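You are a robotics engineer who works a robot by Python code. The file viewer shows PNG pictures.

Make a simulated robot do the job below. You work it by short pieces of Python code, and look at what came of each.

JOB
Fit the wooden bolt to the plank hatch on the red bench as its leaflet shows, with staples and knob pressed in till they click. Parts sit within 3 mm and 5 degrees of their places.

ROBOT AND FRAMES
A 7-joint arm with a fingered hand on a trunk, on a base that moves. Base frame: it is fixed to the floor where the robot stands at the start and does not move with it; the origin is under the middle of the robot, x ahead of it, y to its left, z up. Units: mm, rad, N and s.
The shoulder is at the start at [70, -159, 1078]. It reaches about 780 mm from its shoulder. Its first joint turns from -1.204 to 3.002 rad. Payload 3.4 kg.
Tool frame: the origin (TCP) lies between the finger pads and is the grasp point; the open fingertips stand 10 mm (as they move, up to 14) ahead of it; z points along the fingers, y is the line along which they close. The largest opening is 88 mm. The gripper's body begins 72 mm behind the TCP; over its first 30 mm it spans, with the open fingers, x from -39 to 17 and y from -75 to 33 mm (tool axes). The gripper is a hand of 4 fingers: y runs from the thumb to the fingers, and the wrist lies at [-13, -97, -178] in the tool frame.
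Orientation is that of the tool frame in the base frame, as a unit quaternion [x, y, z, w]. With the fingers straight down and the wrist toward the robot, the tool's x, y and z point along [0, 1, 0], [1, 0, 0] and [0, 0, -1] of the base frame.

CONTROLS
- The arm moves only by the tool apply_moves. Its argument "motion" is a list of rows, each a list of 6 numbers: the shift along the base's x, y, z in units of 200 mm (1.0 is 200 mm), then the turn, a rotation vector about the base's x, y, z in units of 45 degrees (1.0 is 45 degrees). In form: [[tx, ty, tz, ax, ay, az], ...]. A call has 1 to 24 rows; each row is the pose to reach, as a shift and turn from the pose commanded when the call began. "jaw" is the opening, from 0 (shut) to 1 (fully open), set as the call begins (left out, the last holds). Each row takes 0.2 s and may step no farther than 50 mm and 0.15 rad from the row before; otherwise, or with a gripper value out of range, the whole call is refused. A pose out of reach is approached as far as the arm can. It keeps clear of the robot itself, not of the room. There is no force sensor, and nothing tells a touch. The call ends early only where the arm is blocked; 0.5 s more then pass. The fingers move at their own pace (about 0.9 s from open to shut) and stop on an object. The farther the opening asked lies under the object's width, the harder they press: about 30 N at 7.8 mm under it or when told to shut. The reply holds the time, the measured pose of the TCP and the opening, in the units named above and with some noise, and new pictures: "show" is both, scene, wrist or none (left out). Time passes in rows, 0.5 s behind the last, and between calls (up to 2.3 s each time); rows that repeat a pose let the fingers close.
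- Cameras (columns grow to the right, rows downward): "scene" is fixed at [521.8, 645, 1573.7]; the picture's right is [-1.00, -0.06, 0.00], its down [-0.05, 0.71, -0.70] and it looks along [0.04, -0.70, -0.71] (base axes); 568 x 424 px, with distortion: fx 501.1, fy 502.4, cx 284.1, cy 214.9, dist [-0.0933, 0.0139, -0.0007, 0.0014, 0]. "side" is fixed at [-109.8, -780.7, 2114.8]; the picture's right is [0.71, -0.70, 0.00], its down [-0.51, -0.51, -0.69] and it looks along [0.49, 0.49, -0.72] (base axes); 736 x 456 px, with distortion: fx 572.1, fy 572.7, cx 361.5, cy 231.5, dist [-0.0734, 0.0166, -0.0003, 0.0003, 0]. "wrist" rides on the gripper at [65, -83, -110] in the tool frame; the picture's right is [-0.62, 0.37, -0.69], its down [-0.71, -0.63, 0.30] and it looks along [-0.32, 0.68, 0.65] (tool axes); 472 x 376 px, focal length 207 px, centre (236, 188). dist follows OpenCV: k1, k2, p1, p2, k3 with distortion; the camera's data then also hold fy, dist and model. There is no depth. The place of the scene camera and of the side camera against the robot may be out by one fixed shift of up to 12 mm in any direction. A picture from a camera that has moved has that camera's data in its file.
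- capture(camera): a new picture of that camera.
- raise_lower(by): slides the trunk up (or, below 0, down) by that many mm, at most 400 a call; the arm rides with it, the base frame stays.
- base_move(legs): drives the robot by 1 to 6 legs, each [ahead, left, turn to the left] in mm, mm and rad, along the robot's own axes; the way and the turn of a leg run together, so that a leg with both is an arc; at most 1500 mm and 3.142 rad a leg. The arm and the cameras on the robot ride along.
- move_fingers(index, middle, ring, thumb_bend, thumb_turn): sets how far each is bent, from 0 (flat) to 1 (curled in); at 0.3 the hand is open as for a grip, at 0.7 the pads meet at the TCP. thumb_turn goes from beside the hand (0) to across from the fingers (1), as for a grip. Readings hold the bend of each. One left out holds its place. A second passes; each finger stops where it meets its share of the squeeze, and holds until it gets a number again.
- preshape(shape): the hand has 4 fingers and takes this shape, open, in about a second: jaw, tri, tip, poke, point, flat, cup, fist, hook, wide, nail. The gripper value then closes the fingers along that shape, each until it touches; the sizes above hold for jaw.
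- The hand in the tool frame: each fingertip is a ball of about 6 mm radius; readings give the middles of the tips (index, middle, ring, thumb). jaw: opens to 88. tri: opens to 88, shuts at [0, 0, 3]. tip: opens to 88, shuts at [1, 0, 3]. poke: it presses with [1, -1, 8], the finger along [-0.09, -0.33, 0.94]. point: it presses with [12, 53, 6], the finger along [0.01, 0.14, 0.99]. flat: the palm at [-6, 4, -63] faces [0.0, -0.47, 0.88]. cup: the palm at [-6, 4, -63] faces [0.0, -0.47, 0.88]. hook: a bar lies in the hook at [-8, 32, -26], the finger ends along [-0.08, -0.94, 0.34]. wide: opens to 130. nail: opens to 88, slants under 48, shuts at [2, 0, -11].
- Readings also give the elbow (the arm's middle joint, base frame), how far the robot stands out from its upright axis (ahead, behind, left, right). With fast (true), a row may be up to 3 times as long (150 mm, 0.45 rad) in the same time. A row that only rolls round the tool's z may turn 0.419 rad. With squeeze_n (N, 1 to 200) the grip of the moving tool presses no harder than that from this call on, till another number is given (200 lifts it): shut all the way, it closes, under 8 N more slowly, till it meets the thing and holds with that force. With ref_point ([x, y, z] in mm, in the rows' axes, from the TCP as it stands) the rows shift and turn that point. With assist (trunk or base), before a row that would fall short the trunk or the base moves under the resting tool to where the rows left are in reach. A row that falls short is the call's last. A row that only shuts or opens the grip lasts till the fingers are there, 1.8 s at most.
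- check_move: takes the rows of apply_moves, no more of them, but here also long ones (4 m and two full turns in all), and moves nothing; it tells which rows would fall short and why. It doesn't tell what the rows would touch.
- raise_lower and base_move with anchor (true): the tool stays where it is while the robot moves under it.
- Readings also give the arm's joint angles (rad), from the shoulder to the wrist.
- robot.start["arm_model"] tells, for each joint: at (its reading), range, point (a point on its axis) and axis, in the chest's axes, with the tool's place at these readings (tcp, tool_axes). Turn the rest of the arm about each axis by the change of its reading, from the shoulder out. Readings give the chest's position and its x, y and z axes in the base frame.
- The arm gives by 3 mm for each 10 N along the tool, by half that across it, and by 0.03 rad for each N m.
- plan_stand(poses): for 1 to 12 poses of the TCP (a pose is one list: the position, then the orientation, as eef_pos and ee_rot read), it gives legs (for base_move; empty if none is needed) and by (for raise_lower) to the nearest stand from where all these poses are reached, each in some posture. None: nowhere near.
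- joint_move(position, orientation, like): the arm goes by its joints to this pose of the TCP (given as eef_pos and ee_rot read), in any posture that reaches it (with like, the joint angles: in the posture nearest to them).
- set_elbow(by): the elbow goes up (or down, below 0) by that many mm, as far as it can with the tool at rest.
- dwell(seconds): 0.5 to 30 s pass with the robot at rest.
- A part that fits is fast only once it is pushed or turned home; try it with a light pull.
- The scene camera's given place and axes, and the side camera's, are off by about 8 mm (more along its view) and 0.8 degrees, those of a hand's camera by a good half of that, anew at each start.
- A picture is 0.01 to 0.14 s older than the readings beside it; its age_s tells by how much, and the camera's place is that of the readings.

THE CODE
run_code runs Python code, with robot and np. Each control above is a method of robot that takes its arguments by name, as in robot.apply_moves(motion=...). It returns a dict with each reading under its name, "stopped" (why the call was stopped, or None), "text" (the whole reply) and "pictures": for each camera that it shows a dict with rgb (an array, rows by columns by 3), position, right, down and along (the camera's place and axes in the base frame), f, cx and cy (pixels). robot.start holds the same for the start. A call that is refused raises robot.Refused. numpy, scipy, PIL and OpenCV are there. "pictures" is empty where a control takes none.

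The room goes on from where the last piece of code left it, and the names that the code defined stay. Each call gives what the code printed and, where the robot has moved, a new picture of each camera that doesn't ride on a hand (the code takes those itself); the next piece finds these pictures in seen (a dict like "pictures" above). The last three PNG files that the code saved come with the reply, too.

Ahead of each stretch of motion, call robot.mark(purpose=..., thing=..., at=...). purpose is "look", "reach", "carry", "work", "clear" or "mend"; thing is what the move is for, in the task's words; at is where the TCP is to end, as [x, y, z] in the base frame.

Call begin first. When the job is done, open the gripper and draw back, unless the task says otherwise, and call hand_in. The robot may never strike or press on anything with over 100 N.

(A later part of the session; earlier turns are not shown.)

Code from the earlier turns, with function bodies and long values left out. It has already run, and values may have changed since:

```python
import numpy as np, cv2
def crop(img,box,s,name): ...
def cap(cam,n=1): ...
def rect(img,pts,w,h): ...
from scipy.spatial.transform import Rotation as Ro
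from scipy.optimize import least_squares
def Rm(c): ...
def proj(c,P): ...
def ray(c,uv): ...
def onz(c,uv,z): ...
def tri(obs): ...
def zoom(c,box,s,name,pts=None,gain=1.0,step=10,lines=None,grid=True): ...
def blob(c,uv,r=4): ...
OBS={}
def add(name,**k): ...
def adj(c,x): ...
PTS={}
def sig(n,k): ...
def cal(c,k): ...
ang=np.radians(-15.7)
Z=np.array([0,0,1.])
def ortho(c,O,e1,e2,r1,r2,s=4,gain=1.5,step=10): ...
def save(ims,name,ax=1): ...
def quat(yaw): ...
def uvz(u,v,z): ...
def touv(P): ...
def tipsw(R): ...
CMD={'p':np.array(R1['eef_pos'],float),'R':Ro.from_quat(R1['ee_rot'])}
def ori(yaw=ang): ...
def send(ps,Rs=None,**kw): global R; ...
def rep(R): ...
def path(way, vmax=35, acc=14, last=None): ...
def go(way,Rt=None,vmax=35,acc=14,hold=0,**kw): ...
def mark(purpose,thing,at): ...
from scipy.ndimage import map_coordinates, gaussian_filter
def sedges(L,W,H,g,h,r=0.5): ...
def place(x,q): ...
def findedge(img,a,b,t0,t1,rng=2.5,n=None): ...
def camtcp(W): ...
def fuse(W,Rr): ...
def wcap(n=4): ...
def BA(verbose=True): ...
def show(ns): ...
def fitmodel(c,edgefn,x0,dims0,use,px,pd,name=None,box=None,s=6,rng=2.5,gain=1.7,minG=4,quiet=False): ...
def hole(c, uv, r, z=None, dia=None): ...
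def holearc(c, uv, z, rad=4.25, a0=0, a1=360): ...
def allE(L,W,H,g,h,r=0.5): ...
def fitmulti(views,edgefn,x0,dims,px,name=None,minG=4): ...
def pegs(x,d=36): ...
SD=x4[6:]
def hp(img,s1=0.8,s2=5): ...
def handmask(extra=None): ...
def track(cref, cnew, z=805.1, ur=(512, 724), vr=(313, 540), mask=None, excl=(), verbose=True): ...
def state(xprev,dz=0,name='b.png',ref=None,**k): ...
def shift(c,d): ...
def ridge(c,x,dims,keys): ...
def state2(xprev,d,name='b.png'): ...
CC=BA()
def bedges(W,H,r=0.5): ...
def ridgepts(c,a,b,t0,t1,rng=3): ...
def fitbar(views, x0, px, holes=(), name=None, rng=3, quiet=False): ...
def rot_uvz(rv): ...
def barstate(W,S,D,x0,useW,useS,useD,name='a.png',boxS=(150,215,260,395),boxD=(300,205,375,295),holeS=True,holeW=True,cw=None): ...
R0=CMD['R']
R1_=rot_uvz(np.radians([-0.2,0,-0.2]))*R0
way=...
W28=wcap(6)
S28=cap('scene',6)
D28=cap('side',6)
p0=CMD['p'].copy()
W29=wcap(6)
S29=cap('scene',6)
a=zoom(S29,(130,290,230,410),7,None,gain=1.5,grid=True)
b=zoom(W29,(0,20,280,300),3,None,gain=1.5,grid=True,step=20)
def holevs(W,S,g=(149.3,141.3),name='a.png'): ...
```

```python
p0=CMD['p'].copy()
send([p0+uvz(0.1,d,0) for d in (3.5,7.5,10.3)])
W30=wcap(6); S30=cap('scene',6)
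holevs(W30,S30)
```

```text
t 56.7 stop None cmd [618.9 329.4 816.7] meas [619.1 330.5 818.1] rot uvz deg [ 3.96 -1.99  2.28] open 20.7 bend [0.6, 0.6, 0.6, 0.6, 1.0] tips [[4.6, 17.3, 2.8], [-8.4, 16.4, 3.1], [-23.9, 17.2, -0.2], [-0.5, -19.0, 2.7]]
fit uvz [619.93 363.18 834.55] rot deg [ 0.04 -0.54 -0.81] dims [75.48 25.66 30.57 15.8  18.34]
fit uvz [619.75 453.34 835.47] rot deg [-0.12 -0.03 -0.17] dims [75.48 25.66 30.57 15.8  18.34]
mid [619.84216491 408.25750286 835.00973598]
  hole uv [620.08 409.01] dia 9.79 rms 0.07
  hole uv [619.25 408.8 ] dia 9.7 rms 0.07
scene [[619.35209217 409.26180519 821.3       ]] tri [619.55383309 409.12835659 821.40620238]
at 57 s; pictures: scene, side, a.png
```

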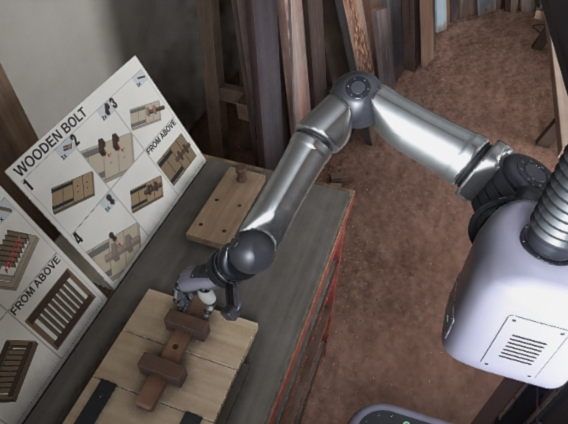

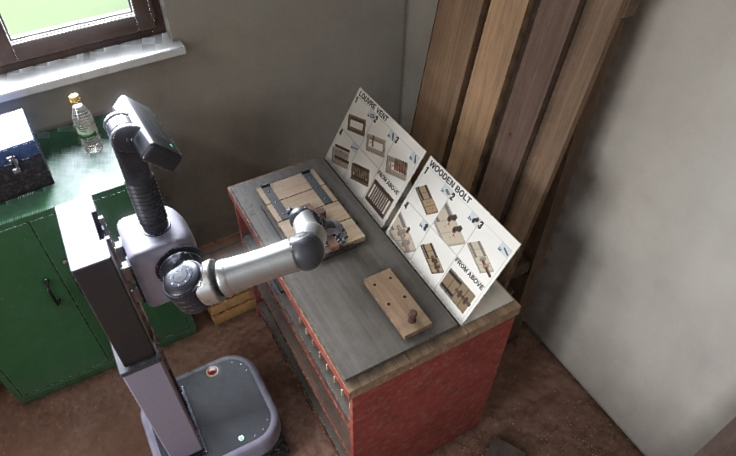

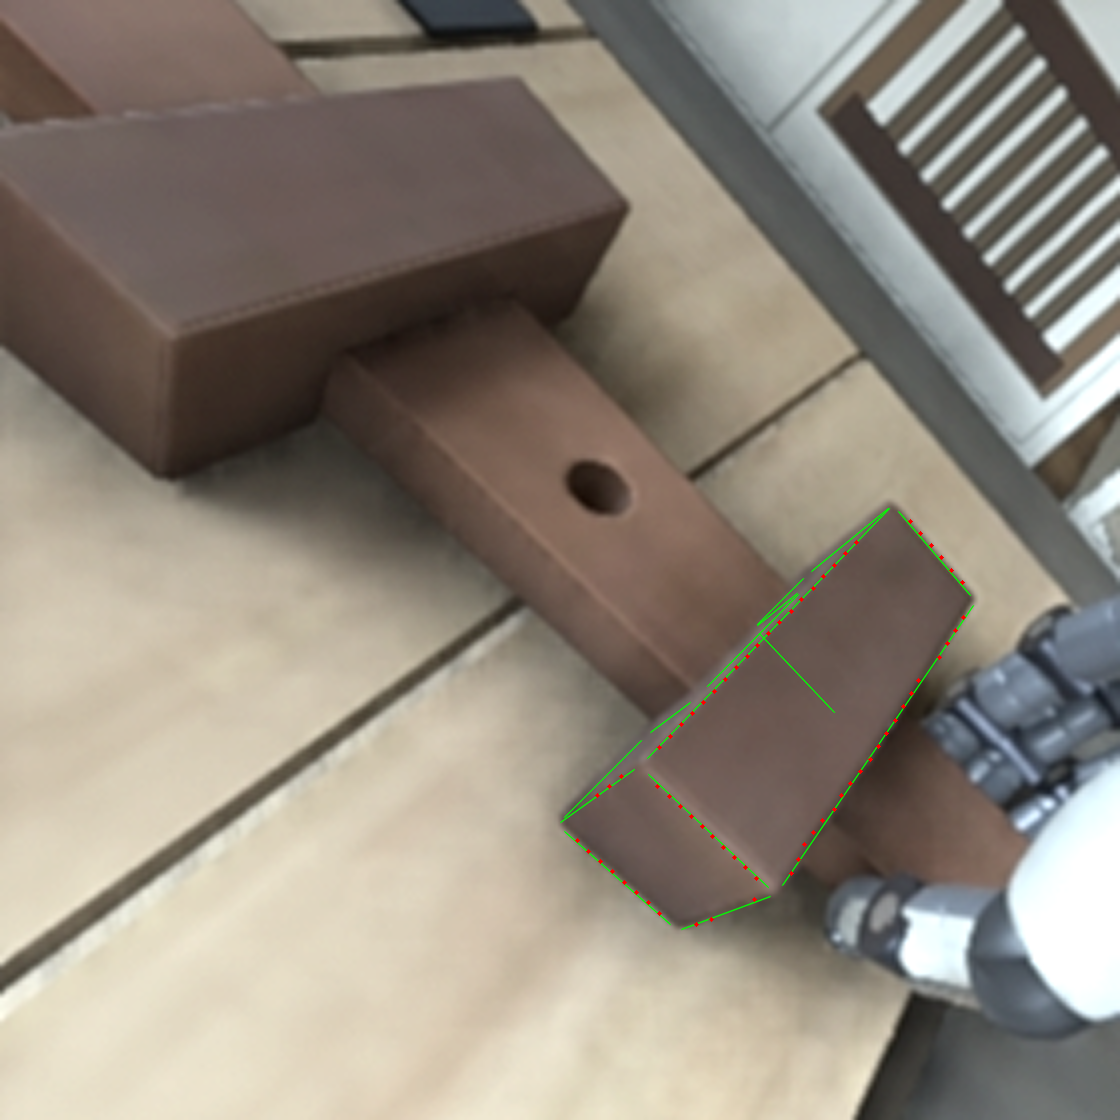

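```python
p0=CMD['p'].copy()
mark('clear','wooden bolt bar',p0+Z*50)
send([p0,p0,p0+uvz(0,-0.5,4),p0+uvz(0,-2,15),p0+uvz(1,-5,32),p0+uvz(3,-12,50)],jaw=0.58)
mark('reach','knob',uvz(682.6,-35.5,822))
R=robot.preshape(shape='tri'); rep(R)
go([uvz(630,290,885),uvz(684,-37,890),uvz(684,-37,858)],Rt=ori(ang-0.002),vmax=42,acc=14,jaw=0.5)
W31=wcap(6); S31=cap('scene',6); D31=cap('side',6)
zoom(W31,(130,160,300,320),7,'a.png',gain=1.6,pts=proj(cal(W31,'W'),[PTS['Kt']]))
zoom(S31,(120,280,240,424),7,'b.png',gain=1.5,grid=False)
print('bar hole',touv(onz(cal(S31,'S'),blob(S31,(174.8,346),3),821.3)))
print(R['text'])
```

```text
t 59.3 stop None cmd [621.9 317.4 866.7] meas [619.9 318.2 867.6] rot uvz deg [ 4.12 -1.97  2.12] open 50.0 bend [0.47, 0.47, 0.47, 0.49, 1.0] tips [[5.2, 30.9, 3.2], [-8.7, 31.2, 3.5], [-22.3, 32.5, -0.2], [0.1, -31.5, 2.5]]
t 60.2 stop None cmd [621.9 317.4 866.7] meas [620.1 318.4 868. ] rot uvz deg [ 4.12 -1.97  2.12] open 82.5 bend [0.3, 0.3, 0.93, 0.35, 0.98] tips [[8.2, 50.1, 2.1], [-8.1, 50.1, 3.0], [-21.7, -6.5, -44.0], [-0.2, -49.9, 1.2]]
t 63.1 stop None cmd [684. -37. 858.] meas [684.1 -35.1 860.3] rot uvz deg [ 0.09 -0.07 -0.15] open 43.1 bend [0.5, 0.5, 0.95, 0.51, 1.0] tips [[6.9, 28.3, 2.6], [-7.7, 28.5, 3.3], [-20.6, -6.0, -46.5], [-0.1, -28.9, 2.1]]
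bar hole [[619.51198302 410.38051629 821.3       ]]
time_s: 63.1
eef_pos: [649.1, -218.9, 860.3]
ee_rot: [0.798, 0.603, 0.001, 0.0]
opening: 43.1
shape: tri
bend: [0.5, 0.5, 0.95, 0.51, 1.0]
fingertips: [[6.9, 28.3, 2.6], [-7.7, 28.5, 3.3], [-20.6, -6.0, -46.5], [-0.1, -28.9, 2.1]]
joint angles: [2.016, 1.059, 0.81, 1.452, 1.562, 0.628, -2.697]
elbow: [269.7, -172.9, 1123.9]
joints allow a turn about the tool's z of: [2.094, 0.0]
trunk travel left (down, up): [-700.0, 140.0]
robot x, y, heading: [167.0, 261.5, -0.274]
stands out: [649.0, 232.0, 262.0, 464.0]
chest position: [167.7, 259.5, 1076.3]
chest axes: [[0.9634, -0.2682, -0.0008], [0.2682, 0.9634, 0.0016], [0.0003, -0.0018, 1.0]]
at 63 s; pictures: scene, side, a.png, b.png
```

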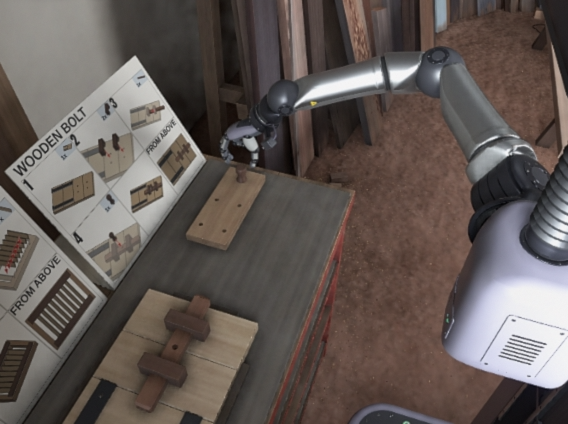

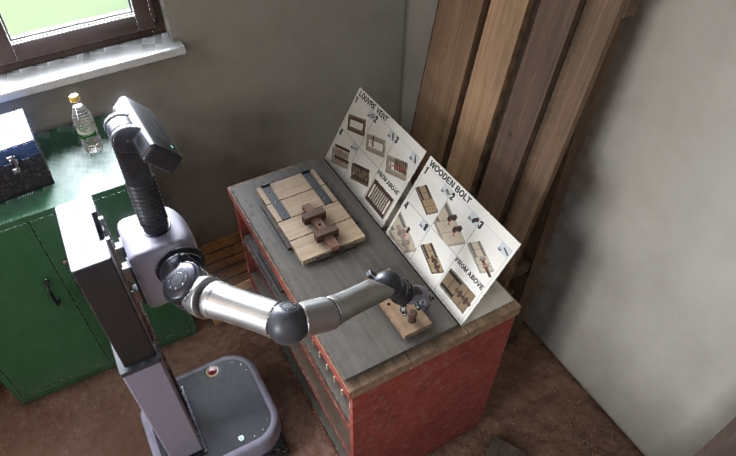

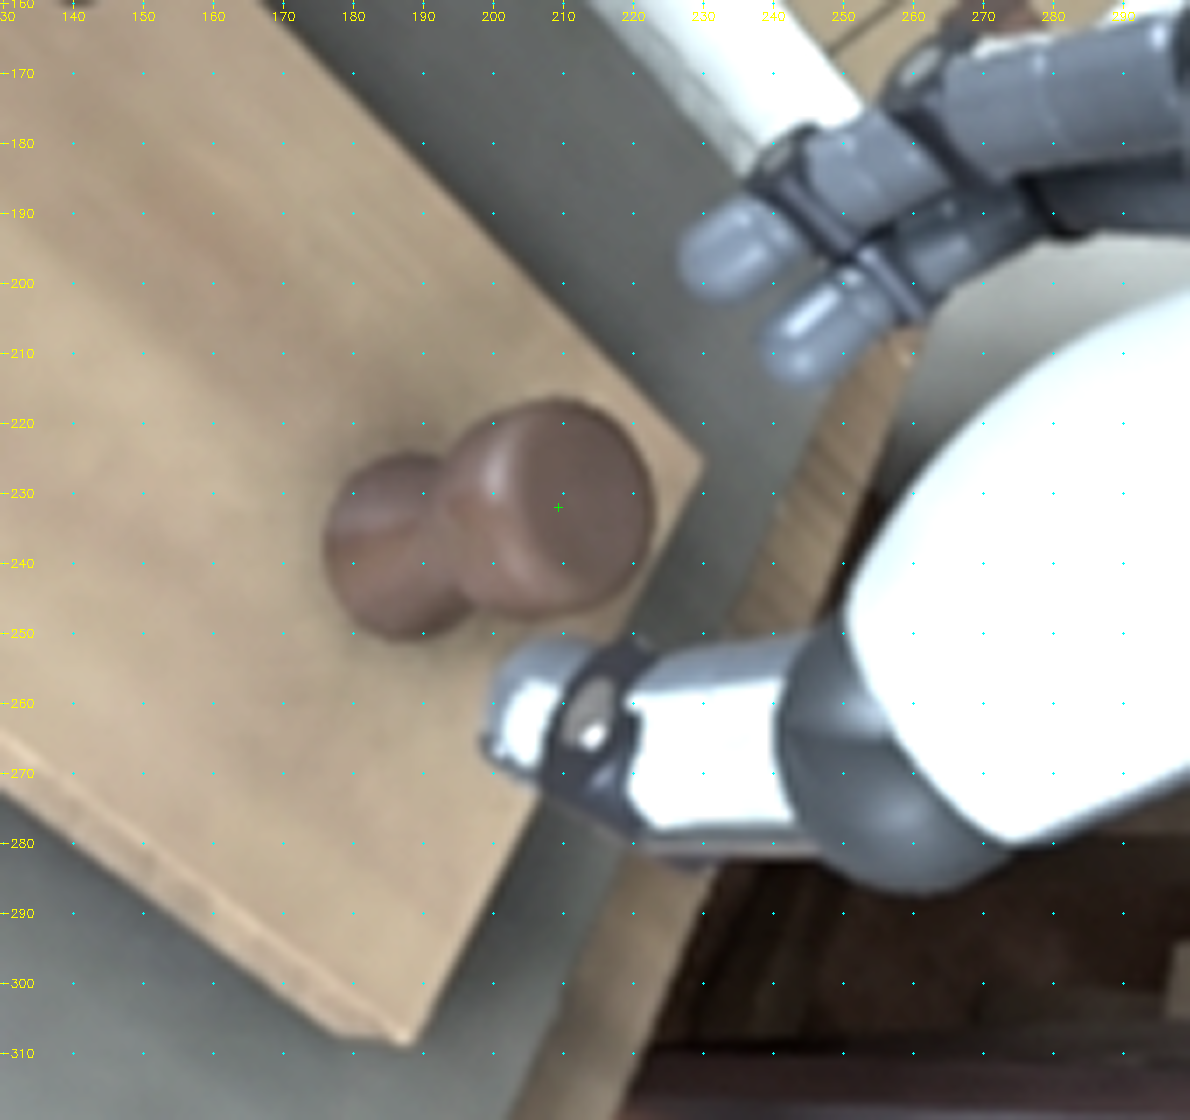

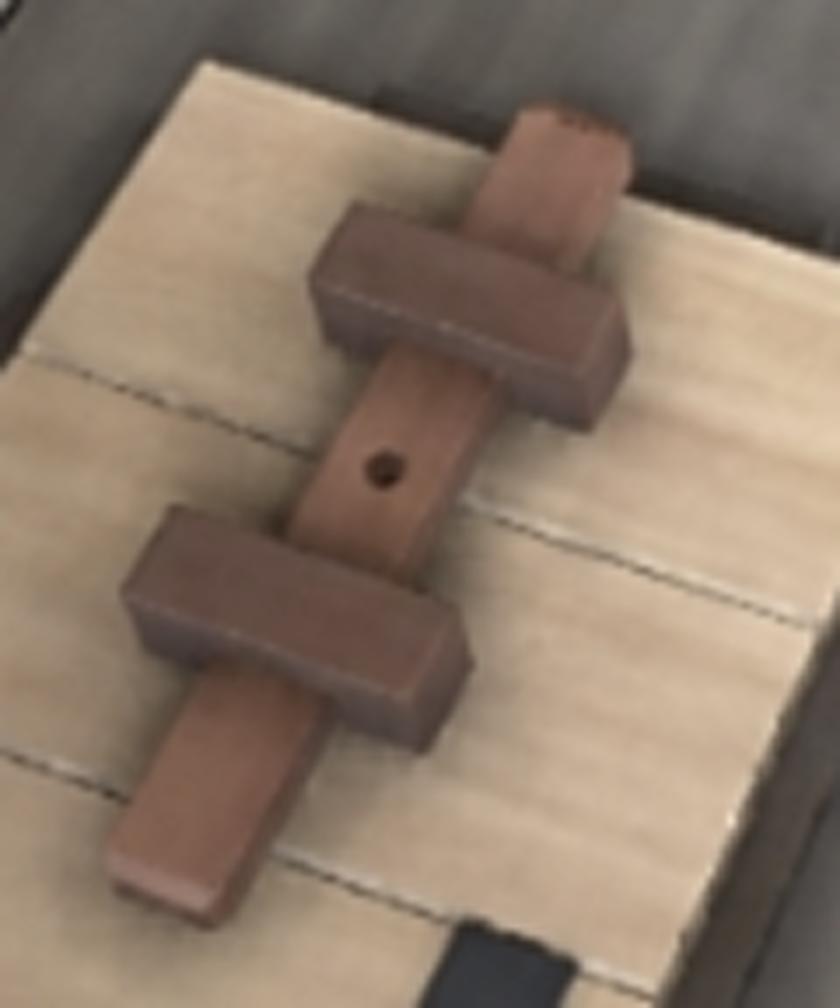

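```python
# knob: solid of revolution, origin at the middle of its base
KP=np.array([11.8,3.0,8.75,12.0,21.0,12.0,29.0,33.5,9.5,36.0])
def kprof(P):
    rb,zb,rn,zn0,zn1,rh,zh0,zh1,rt,H=P
    return np.array([(0,0),(rb,0),(rb,zb),(rn,zn0),(rn,zn1),(rh,zh0),(rh,zh1),(rt,H),(0,H)])
def ksdf(r,z,pr):
    p=np.stack([r,z],-1); d=np.full(r.shape,1e9)
    for a,b in zip(pr[:-1],pr[1:]):
        e=b-a; t=np.clip(((p-a)@e)/(e@e+1e-9),0,1); d=np.minimum(d,np.linalg.norm(p-a-t[...,None]*e,axis=-1))
    ins=(z>0)&(z<pr[-1,1])&(r<np.interp(z,pr[1:-1,1],pr[1:-1,0])); return np.where(ins,-d,d)
def kray(c,x,P,uv):
    Rk=Ro.from_rotvec([x[3],x[4],0]).as_matrix(); o=(touv(c['position'])-x[:3])@Rk; d=touv(ray(c,uv))@Rk
    t0=d@(np.array([0,0,18.])-o); t=t0[:,None]+np.arange(-28,28,0.2); Q=o+d[:,None,:]*t[...,None]
    return ksdf(np.hypot(Q[...,0],Q[...,1]),Q[...,2],kprof(P)).min(1)*c['f']/t0
def koutline(c,x,P,step=2.0):
    pr=kprof(P)[1:-1]; a=np.linspace(0,2*np.pi,72,endpoint=False); xx=np.r_[x[:5],0]
    rings=[proj(c,place(xx,np.c_[r*np.cos(a),r*np.sin(a),np.full(72,z)])) for r,z in pr]
    lo=np.min([r.min(0) for r in rings],0)-3; hi=np.max([r.max(0) for r in rings],0)+3; S=12
    m=np.zeros((int((hi[1]-lo[1])*S),int((hi[0]-lo[0])*S)),np.uint8)
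    for r1,r2 in zip(rings[:-1],rings[1:]): cv2.fillConvexPoly(m,cv2.convexHull(np.int32(np.round((np.r_[r1,r2]-lo)*S))),1)
    ct=max(cv2.findContours(m,cv2.RETR_EXTERNAL,cv2.CHAIN_APPROX_NONE)[0],key=len)[:,0,:]/S+lo
    k=int(step*S); tg=np.roll(ct,-S,0)-np.roll(ct,S,0); tg/=np.linalg.norm(tg,axis=1)[:,None]
    return ct[::k],np.c_[-tg[::k,1],tg[::k,0]],ct
def kedges(c,x,P,rng,bad=None):
    img=c['rgb'].astype(float); pts,ns,_=koutline(c,x,P,2.0 if c['f']<300 else 1.0); out=[]; s=np.arange(-rng-1,rng+1.01,.1)
    for p,n in zip(pts,ns):
        if bad is not None and any(cv2.pointPolygonTest(np.float32(b),(float(p[0]),float(p[1])),False)>=0 for b in bad): continue
        xy=p+s[:,None]*n; prof=np.stack([map_coordinates(img[...,ch],[xy[:,1],xy[:,0]],order=3,prefilter=False) for ch in range(3)],1)
        g=np.linalg.norm(prof[20:]-prof[:-20],axis=1); i=np.argmax(g)
        if 0<i<len(g)-1 and g[i]>5: out.append(p+s[10+i]*n)
    return np.array(out).reshape(-1,2)
rob=lambda r:np.sign(r)*np.sqrt(2*(np.sqrt(1+r*r)-1))
def kdraw(items,name,H=560):
    ims=[]
    for c,x,P,E in items:
        ct=koutline(c,x,P)[2]; m=ct.mean(0); h=int(max(np.ptp(ct,axis=0))*0.75)+2; box=(int(m[0]-h),int(m[1]-h),int(m[0]+h),int(min(m[1]+h,c['rgb'].shape[0]))); s=H//(2*h)
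        im=zoom(c,box,s,None,gain=1.6,grid=True); T=lambda q:np.int32(np.round((q-box[:2]+.5)*s-.5))
        cv2.polylines(im,[T(ct)],True,(0,255,0),1)
        for p in E: cv2.circle(im,tuple(T(p).tolist()),2,(255,0,0),-1)
        ims.append(np.pad(im,((0,H-im.shape[0]),(0,0),(0,0))))
    save(ims,name)
c31=cal(W31,'W'); kv=[CC['W2'],CC['W3'],CC['W22'],c31]
y=np.r_[np.tile([682.6,-35.5,803.1],4),KP]; y0=y.copy(); sg=np.r_[np.tile([1.5,1.5,1.0],4),np.full(10,1.5)]
for it in range(3):
    Es=[kedges(c,np.r_[y[3*i:3*i+3],0,0],y[12:],2.5 if it==0 else 1.5) for i,c in enumerate(kv)]
    def f(y):
        X=y[:12].reshape(4,3)
        return np.concatenate([rob(kray(c,np.r_[X[i],0,0],y[12:],Es[i])/0.4) for i,c in enumerate(kv)]+[(y-y0)/sg,((X-X.mean(0))/0.5).ravel()])
    so=least_squares(f,y,diff_step=1e-4*0+None if False else None,x_scale=1.0,max_nfev=25); y=so.x
print(y[:12].reshape(4,3).round(2),y[12:].round(2),so.cost,sum(map(len,Es)))
KP=y[12:]; xk31=np.r_[y[9:12],0,0]
kdraw([(kv[i],np.r_[y[3*i:3*i+3],0,0],KP,Es[i]) for i in (1,2,3)],'a.png',500)
print('knob - tcp',xk31[:3]-touv(W31['tcp']))
```

```text
[[683.08 -35.78 803.25]
 [682.98 -35.75 803.18]
 [683.22 -35.72 802.86]
 [683.78 -35.81 803.77]] [11.95  3.2   8.98 10.46 19.91 12.5  26.69 33.9  10.63 37.59] 19.43746093372019 216
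knob - tcp [ 6.09553312e-02  2.40899273e-02 -5.57602622e+01]
at 63 s; pictures: a.png
```

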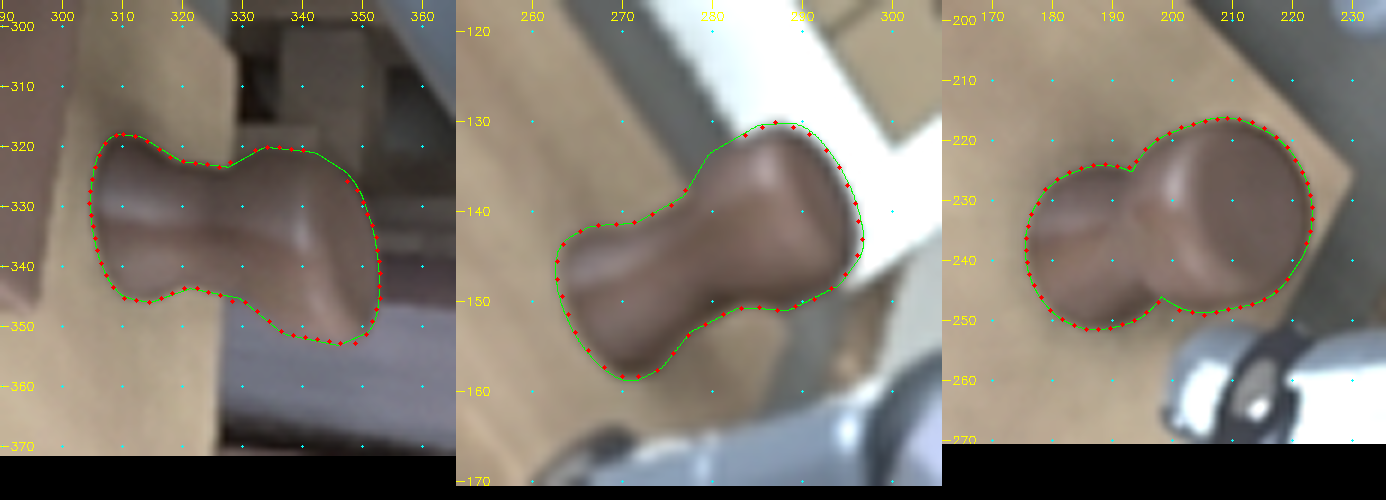

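```python
def fitknob(views,x0,px,name=None,rng=2.5,quiet=False):
    x=np.array(x0,float); xp=x.copy(); sg=np.array(px,float)
    for it in range(4):
        Es=[kedges(c,x,KP,(rng if c['f']<300 else 1.5) if it<2 else 1.3,bad) for c,bad,s in views]
        f=lambda x:np.concatenate([rob(kray(c,x,KP,E)/s) for (c,b,s),E in zip(views,Es) if len(E)]+[(x-xp)/sg])
        def jac(x):
            f0=f(x); h=np.array([.05,.05,.05,.002,.002]); return np.array([(f(x+h[i]*np.eye(5)[i])-f(x-h[i]*np.eye(5)[i]))/(2*h[i]) for i in range(5)]).T
        so=least_squares(f,x,jac,x_scale=sg,max_nfev=15); x=so.x
    sd=np.sqrt(np.diag(np.linalg.inv(so.jac.T@so.jac)))
    print('knob base',x[:3].round(2),'tilt deg',np.degrees(x[3:]).round(2),'+-',sd[:3].round(2),np.degrees(sd[3:]).round(2),'peg tip',touv(place(np.r_[x,0],[(0,0,-9)]))[0].round(2),[(len(E),round(float(kray(c,x,KP,E).std()),2)) for (c,b,s),E in zip(views,Es) if len(E)])
    if name: kdraw([(c,x,KP,E) for (c,b,s),E in zip(views,Es)],name,500 if len(views)>1 else 900)
    return x
p0=CMD['p'].copy()
go([p0+uvz(0.4,0,-38.2)],vmax=13,acc=8)
W32=wcap(6)
zoom(W32,(170,170,300,290),6,'a.png',gain=1.6)
send([CMD['p']],jaw=0.0)
W33=wcap(6)
zoom(W33,(170,170,300,290),6,'b.png',gain=1.6)
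```

```text
t 64.4 stop None cmd [684.4 -37.  819.8] meas [684.8 -35.2 821.5] rot uvz deg [ 0.09 -0.07 -0.15] open 43.1 bend [0.5, 0.5, 0.95, 0.51, 1.0] tips [[6.9, 28.3, 2.6], [-7.7, 28.5, 3.3], [-20.6, -6.0, -46.5], [-0.1, -28.9, 2.1]]
t 66.4 stop None cmd [684.4 -37.  819.8] meas [683.8 -35.9 820.3] rot uvz deg [ 0.09 -0.07 -0.15] open 9.6 bend [0.67, 0.7, 0.97, 0.62, 1.0] tips [[10.8, 7.2, 2.7], [-9.5, 6.4, 1.8], [-21.1, -6.2, -49.2], [-0.9, -11.4, 0.7]]
at 66 s; pictures: scene, side, a.png, b.png
```

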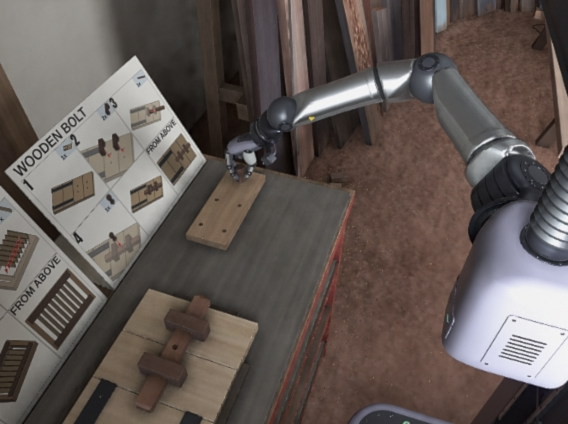

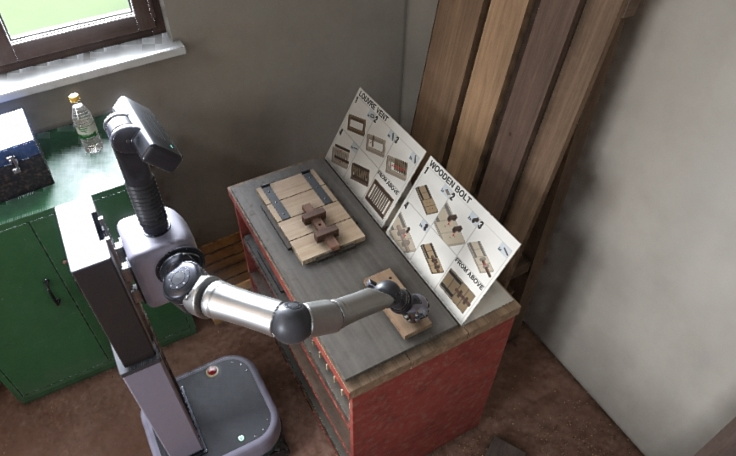

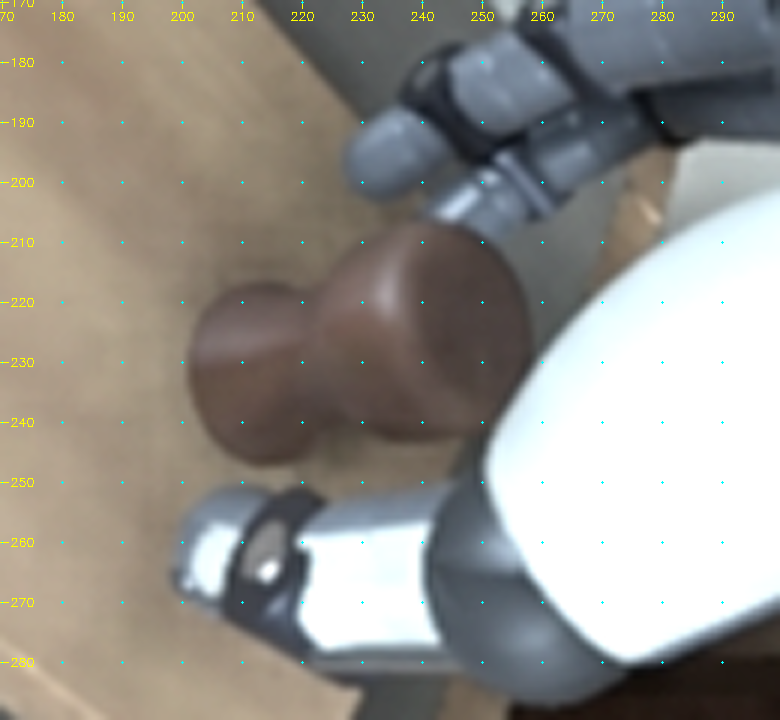

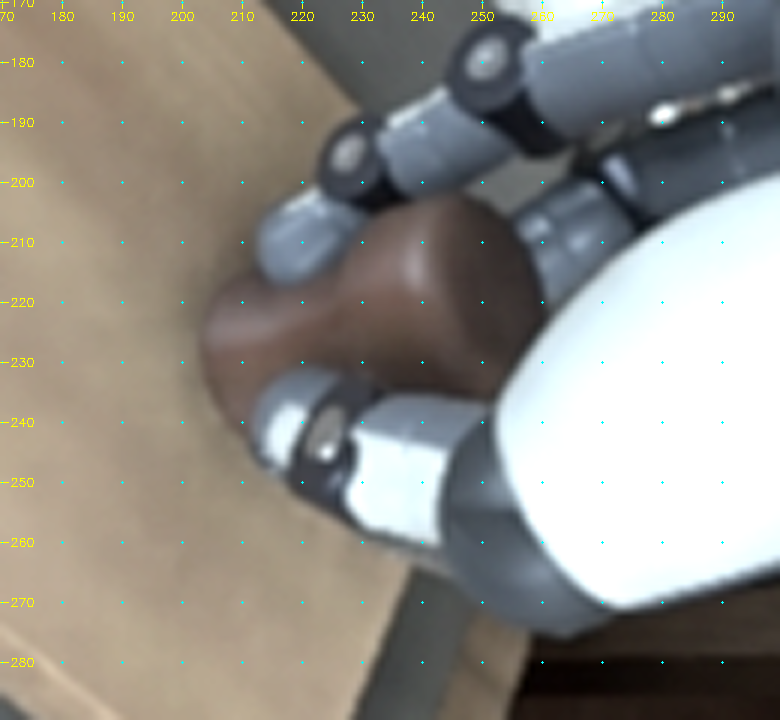

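```python
bad32=[[(238,195),(256,195),(256,214),(238,208)],[(256,224),(270,224),(270,250),(248,250)]]
xk32=fitknob([(cal(W32,'W'),bad32,.4)],np.r_[touv(W32['tcp'])+[-0.5,0,-17.5],0,0],[3,3,3,.002,.002],'a.png')
print('knob - tcp',xk32[:3]-touv(W32['tcp']))
badK=[[(211,200),(236,195),(236,205),(226,219),(211,218)],[(209,232),(220,228),(254,232),(259,222),(275,222),(275,260),(209,260)]]
xk33=fitknob([(cal(W33,'W'),badK,.4)],np.r_[touv(W33['tcp'])+[0,0,-16.5],0,0.1],[3,3,3,.15,.15],'b.png',rng=3)
print('knob - tcp',xk33[:3]-touv(W33['tcp']))
```

```text
knob base [683.91 -35.52 803.08] tilt deg [ 0.01 -0.03] +- [0.27 0.22 0.38] [0.11 0.11] peg tip [683.92 -35.52 794.08] [(52, 0.27)]
knob - tcp [ -0.87561038  -0.39417833 -17.89400705]
knob base [684.24 -35.62 804.18] tilt deg [-1.59  4.43] +- [0.41 0.29 0.53] [0.44 0.55] peg tip [683.54 -35.87 795.21] [(28, 0.35)]
knob - tcp [  0.6346606    0.68937301 -16.10423614]
at 66 s; pictures: a.png, b.png
```

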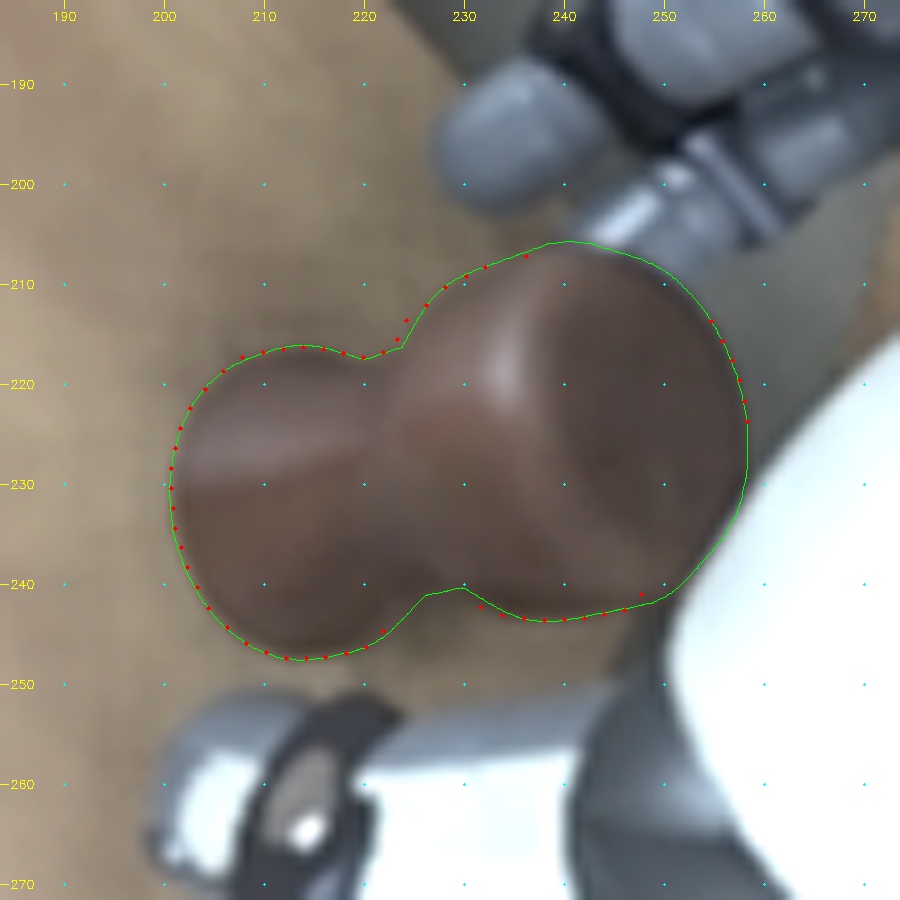

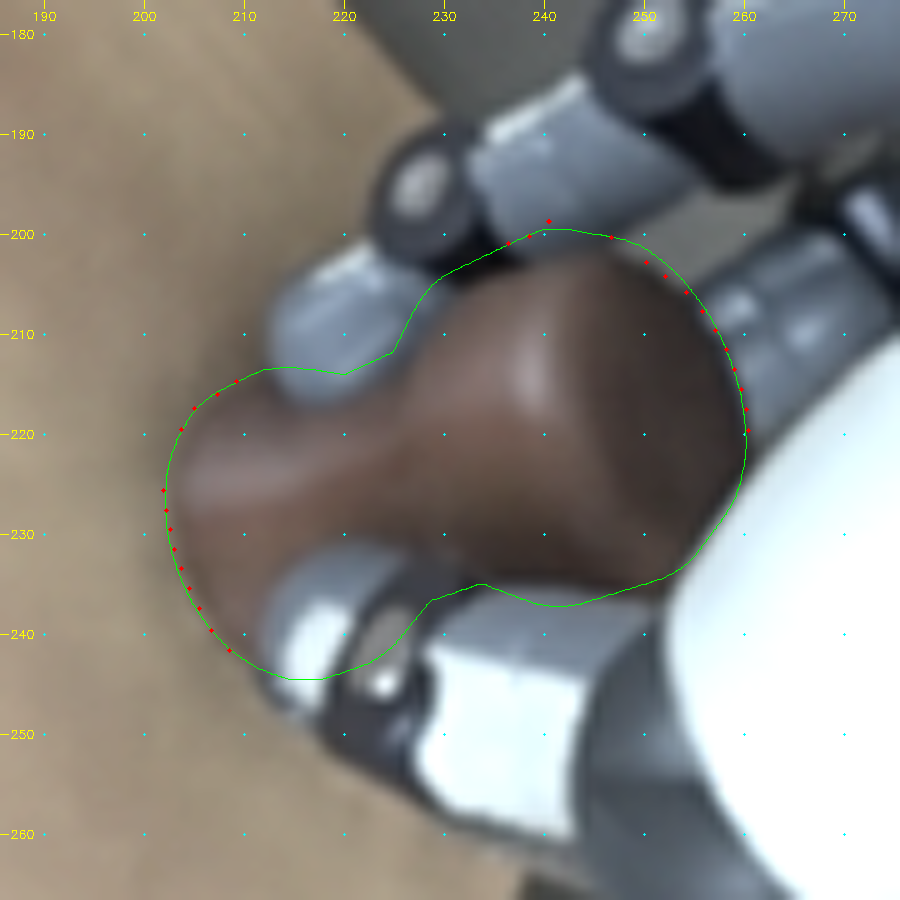

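```python
KH=uvz(619.1,409.4,821.3)
mark('carry','knob',KH+Z*17)
p0=CMD['p'].copy()
send([p0+Z*d for d in (2,6,12,20,28,33)])
W34=wcap(8); S34=cap('scene',8); D34=cap('side',8)
zoom(W34,(170,170,300,290),7,'a.png',gain=1.6)
zoom(S34,(215,135,275,195),14,'b.png',gain=1.7)
zoom(D34,(390,285,440,335),16,'c.png',gain=1.4)
```

```text
t 68.0 stop None cmd [684.4 -37.  852.8] meas [685.1 -37.  853.2] rot uvz deg [ 0.09 -0.07 -0.15] open 0.0 bend [0.73, 0.72, 1.0, 0.69, 1.0] tips [[6.1, -3.4, 1.2], [-7.5, 0.6, 1.5], [-20.7, -2.5, -54.8], [-1.5, 0.2, -1.2]]
at 68 s; pictures: scene, side, a.png, b.png, c.png
```

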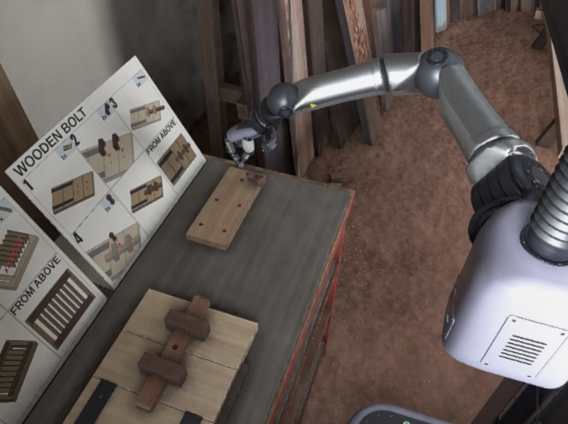

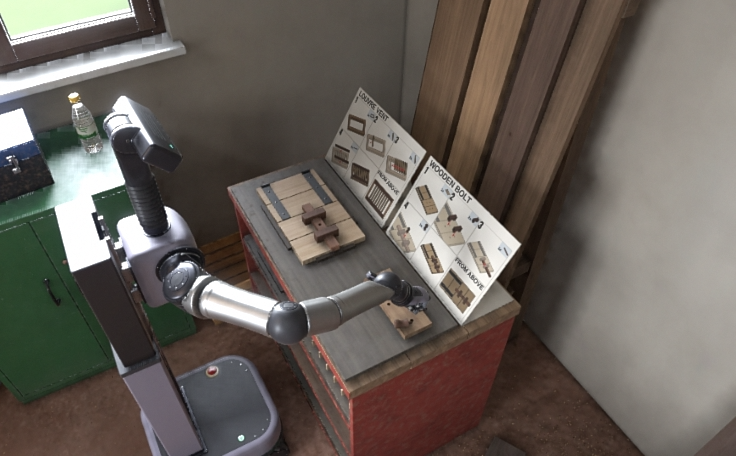

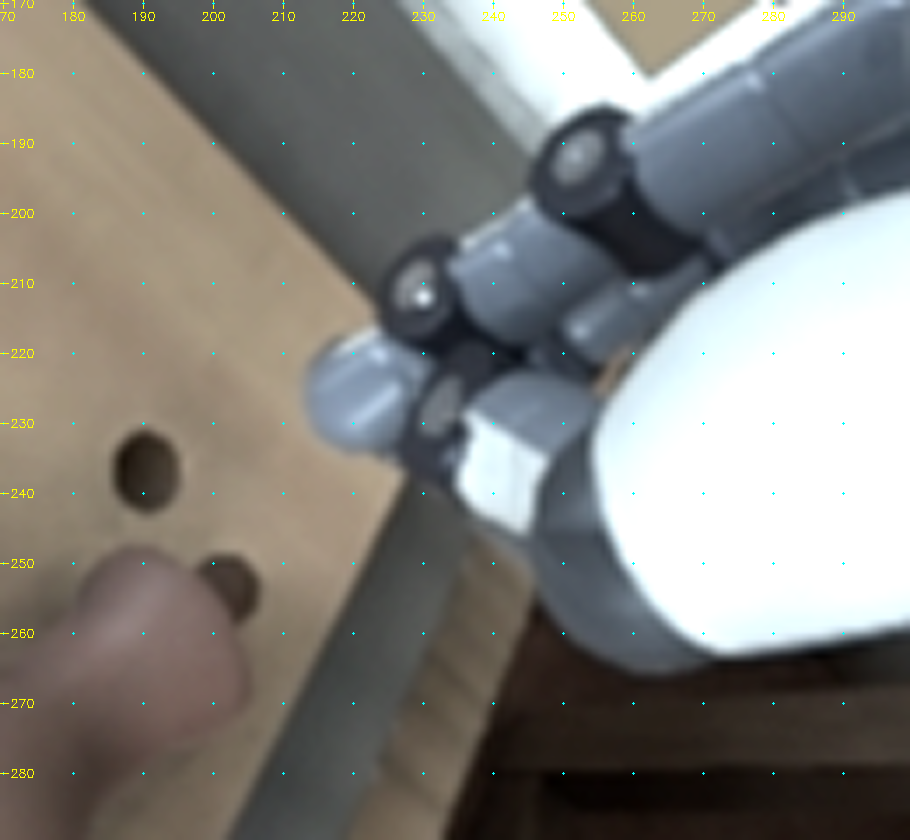

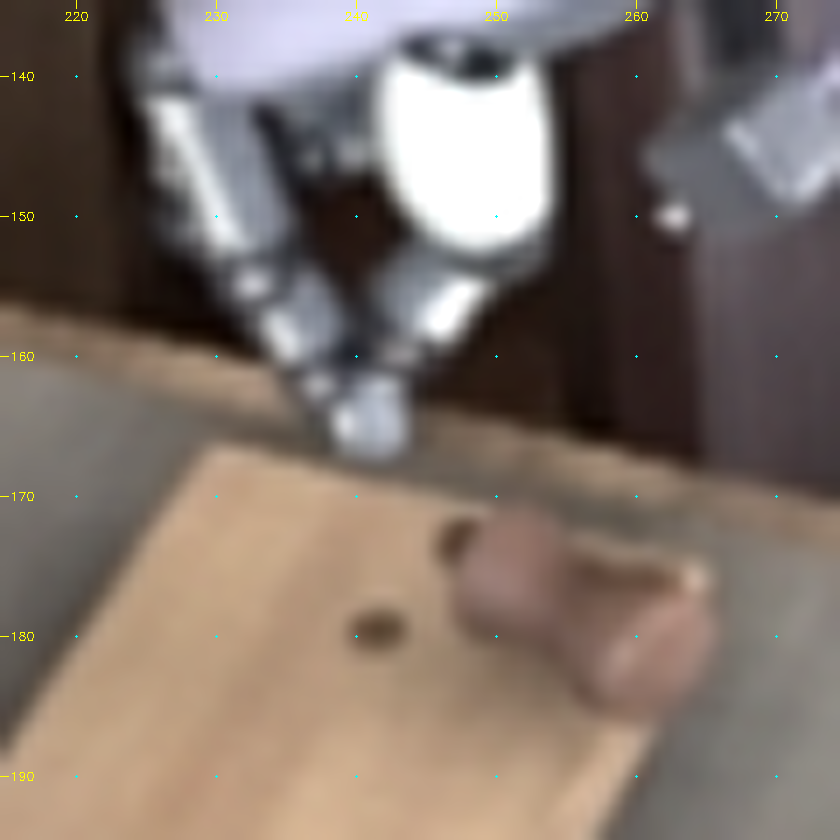

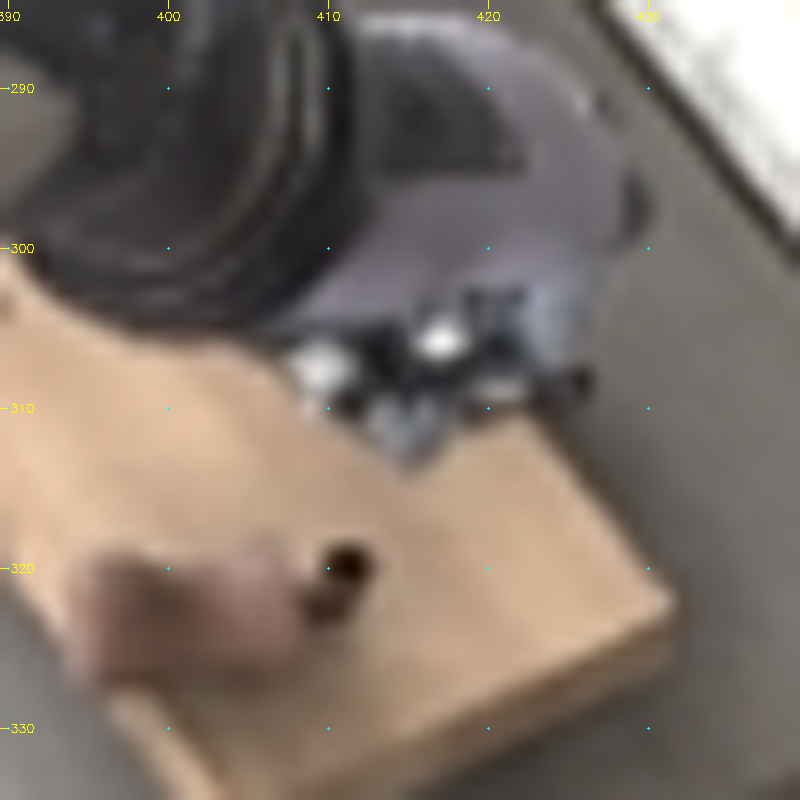

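```python
W35=wcap(8); S35=cap('scene',8); D35=cap('side',8)
zoom(W35,(100,170,300,376),5,'a.png',gain=1.6)
a=zoom(S34,(215,145,305,215),8,None,gain=1.7); b=zoom(S35,(215,145,305,215),8,None,gain=1.7); save([a,b],'b.png')
a=zoom(D34,(365,295,440,355),9,None,gain=1.4); b=zoom(D35,(365,295,440,355),9,None,gain=1.4); save([a,b],'c.png')
```

```text
at 68 s; pictures: a.png, b.png, c.png
```

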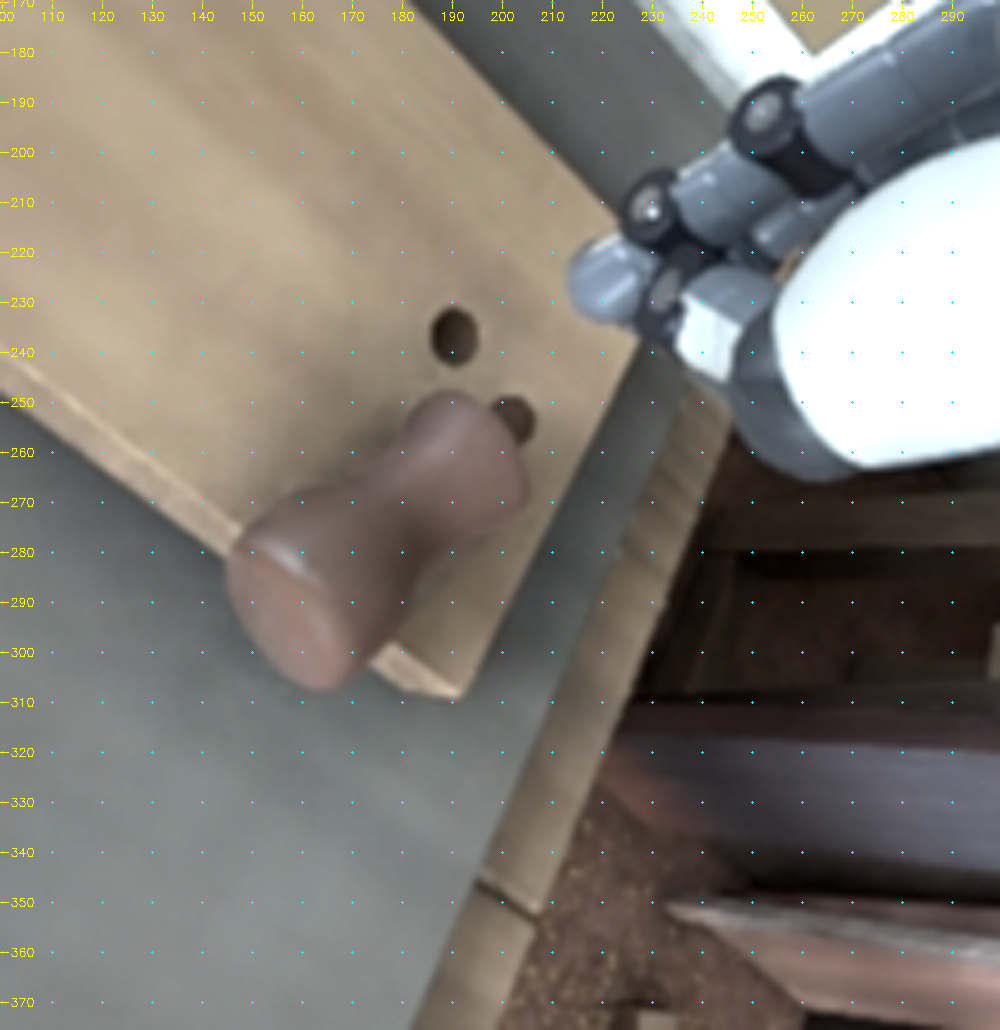

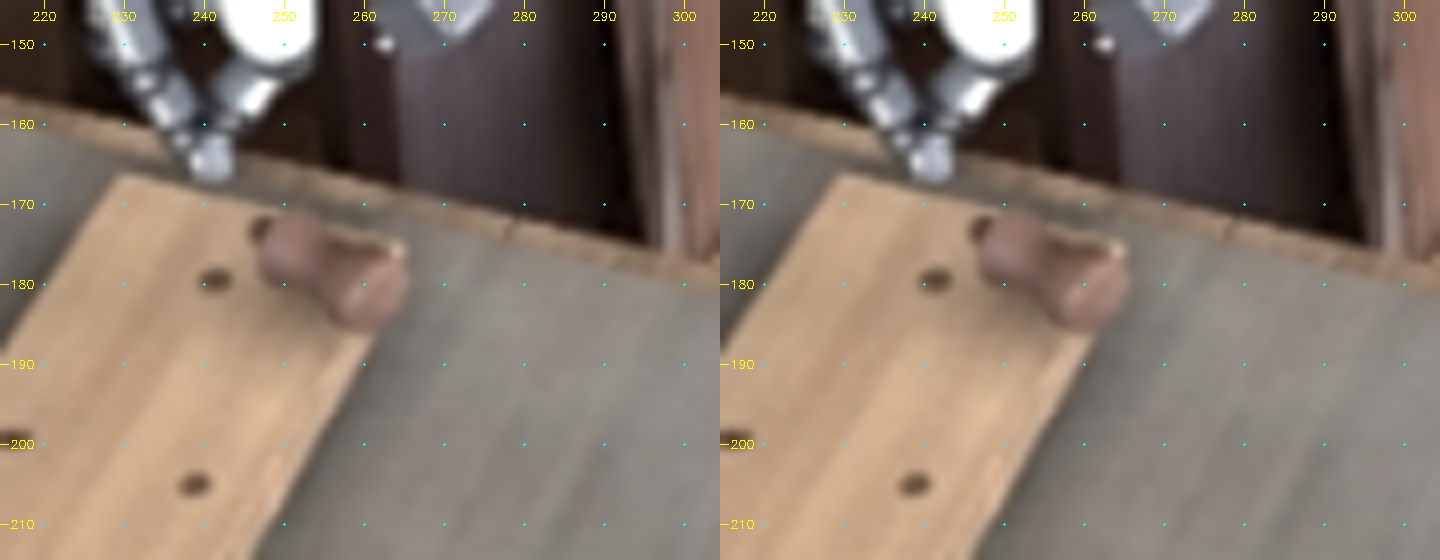

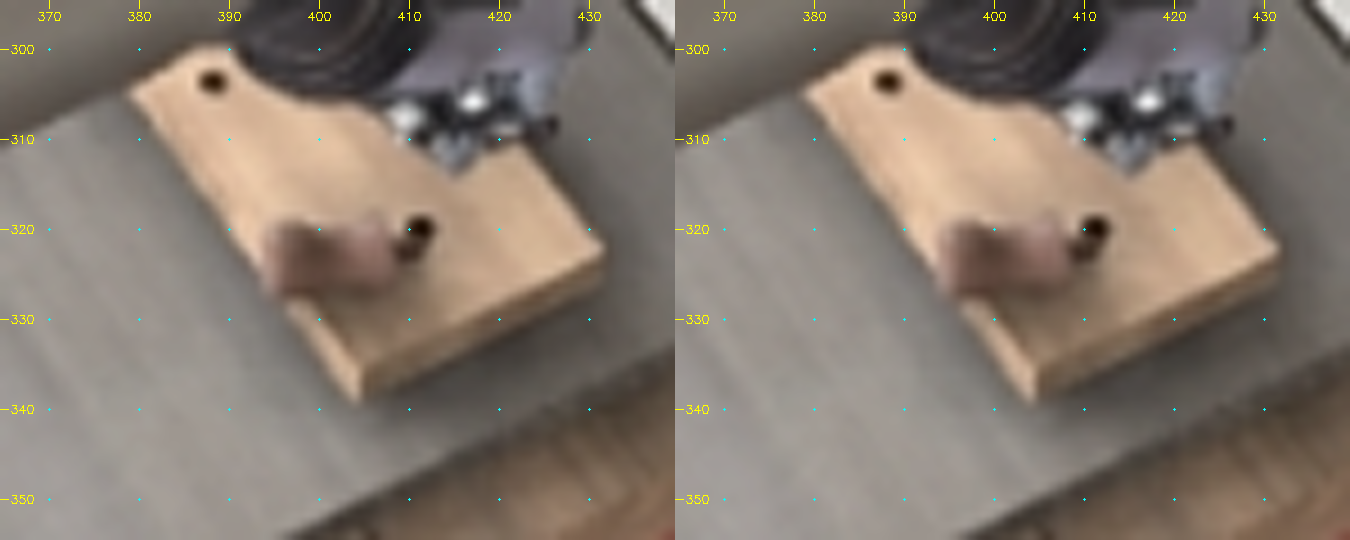

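```python
cw=cal(W35,'W'); cS=cal(S35,'S'); cD=cal(D35,'D')
for nm,a,b,c_ in [('top',(157.5,292),(260.5,181.5),(394.3,323.5)),('peg',(201.5,254.5),(247.8,173.8),(410,322.3)),('base',(194,260),(250,175),(407.5,322.8)),('hole',(190.3,236.8),(241.4,179.5),(411.2,319.9))]:
    P,e=tri([(cw,a),(cS,b),(cD,c_)]); print(nm,touv(P).round(1),e)
print(W35['age_s'],S35['age_s'],D35['age_s'])
print('tray',touv([PTS[n] for n in ['T1','T2','T3','T4']]).round(1))
print('mat edge',touv(onz(cw,[(184,375),(196,344),(230,255)],785.7)).round(1),'bench edge',touv(onz(cw,[(199,375),(208,352),(244,260)],783)).round(1))
zoom(W35,(135,225,215,315),12,'a.png',gain=1.8)
```

```text
top [631.8 -30.5 817. ] [array([-1.9, -1. ]), array([ 0.9, -0.1]), array([ 0.7, -0.3])]
peg [671.4 -47.  815.3] [array([-1.7,  0.7]), array([ 0.1, -0.3]), array([ 0.4, -0.2])]
base [664.7 -44.5 814.7] [array([-0.8,  0.5]), array([0.2, 0. ]), array([ 0.3, -0.2])]
hole [683.2 -35.3 803.6] [array([-0.8,  0.3]), array([ 0. , -0.1]), array([ 0.2, -0.1])]
0.022 0.051 0.04
tray [[728.8 159.4 802.9]
 [638.4 158.8 802.9]
 [637.7 -71.1 802.9]
 [729.4 -69.9 803. ]]
mat edge [[ 603.7 -102.   785.7]
 [ 624.4 -100.8  785.7]
 [ 709.1  -95.3  785.7]] bench edge [[ 608.4 -118.1  783. ]
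 [ 624.8 -118.2  783. ]
 [ 718.9 -118.7  783. ]]
at 68 s; pictures: a.png
```

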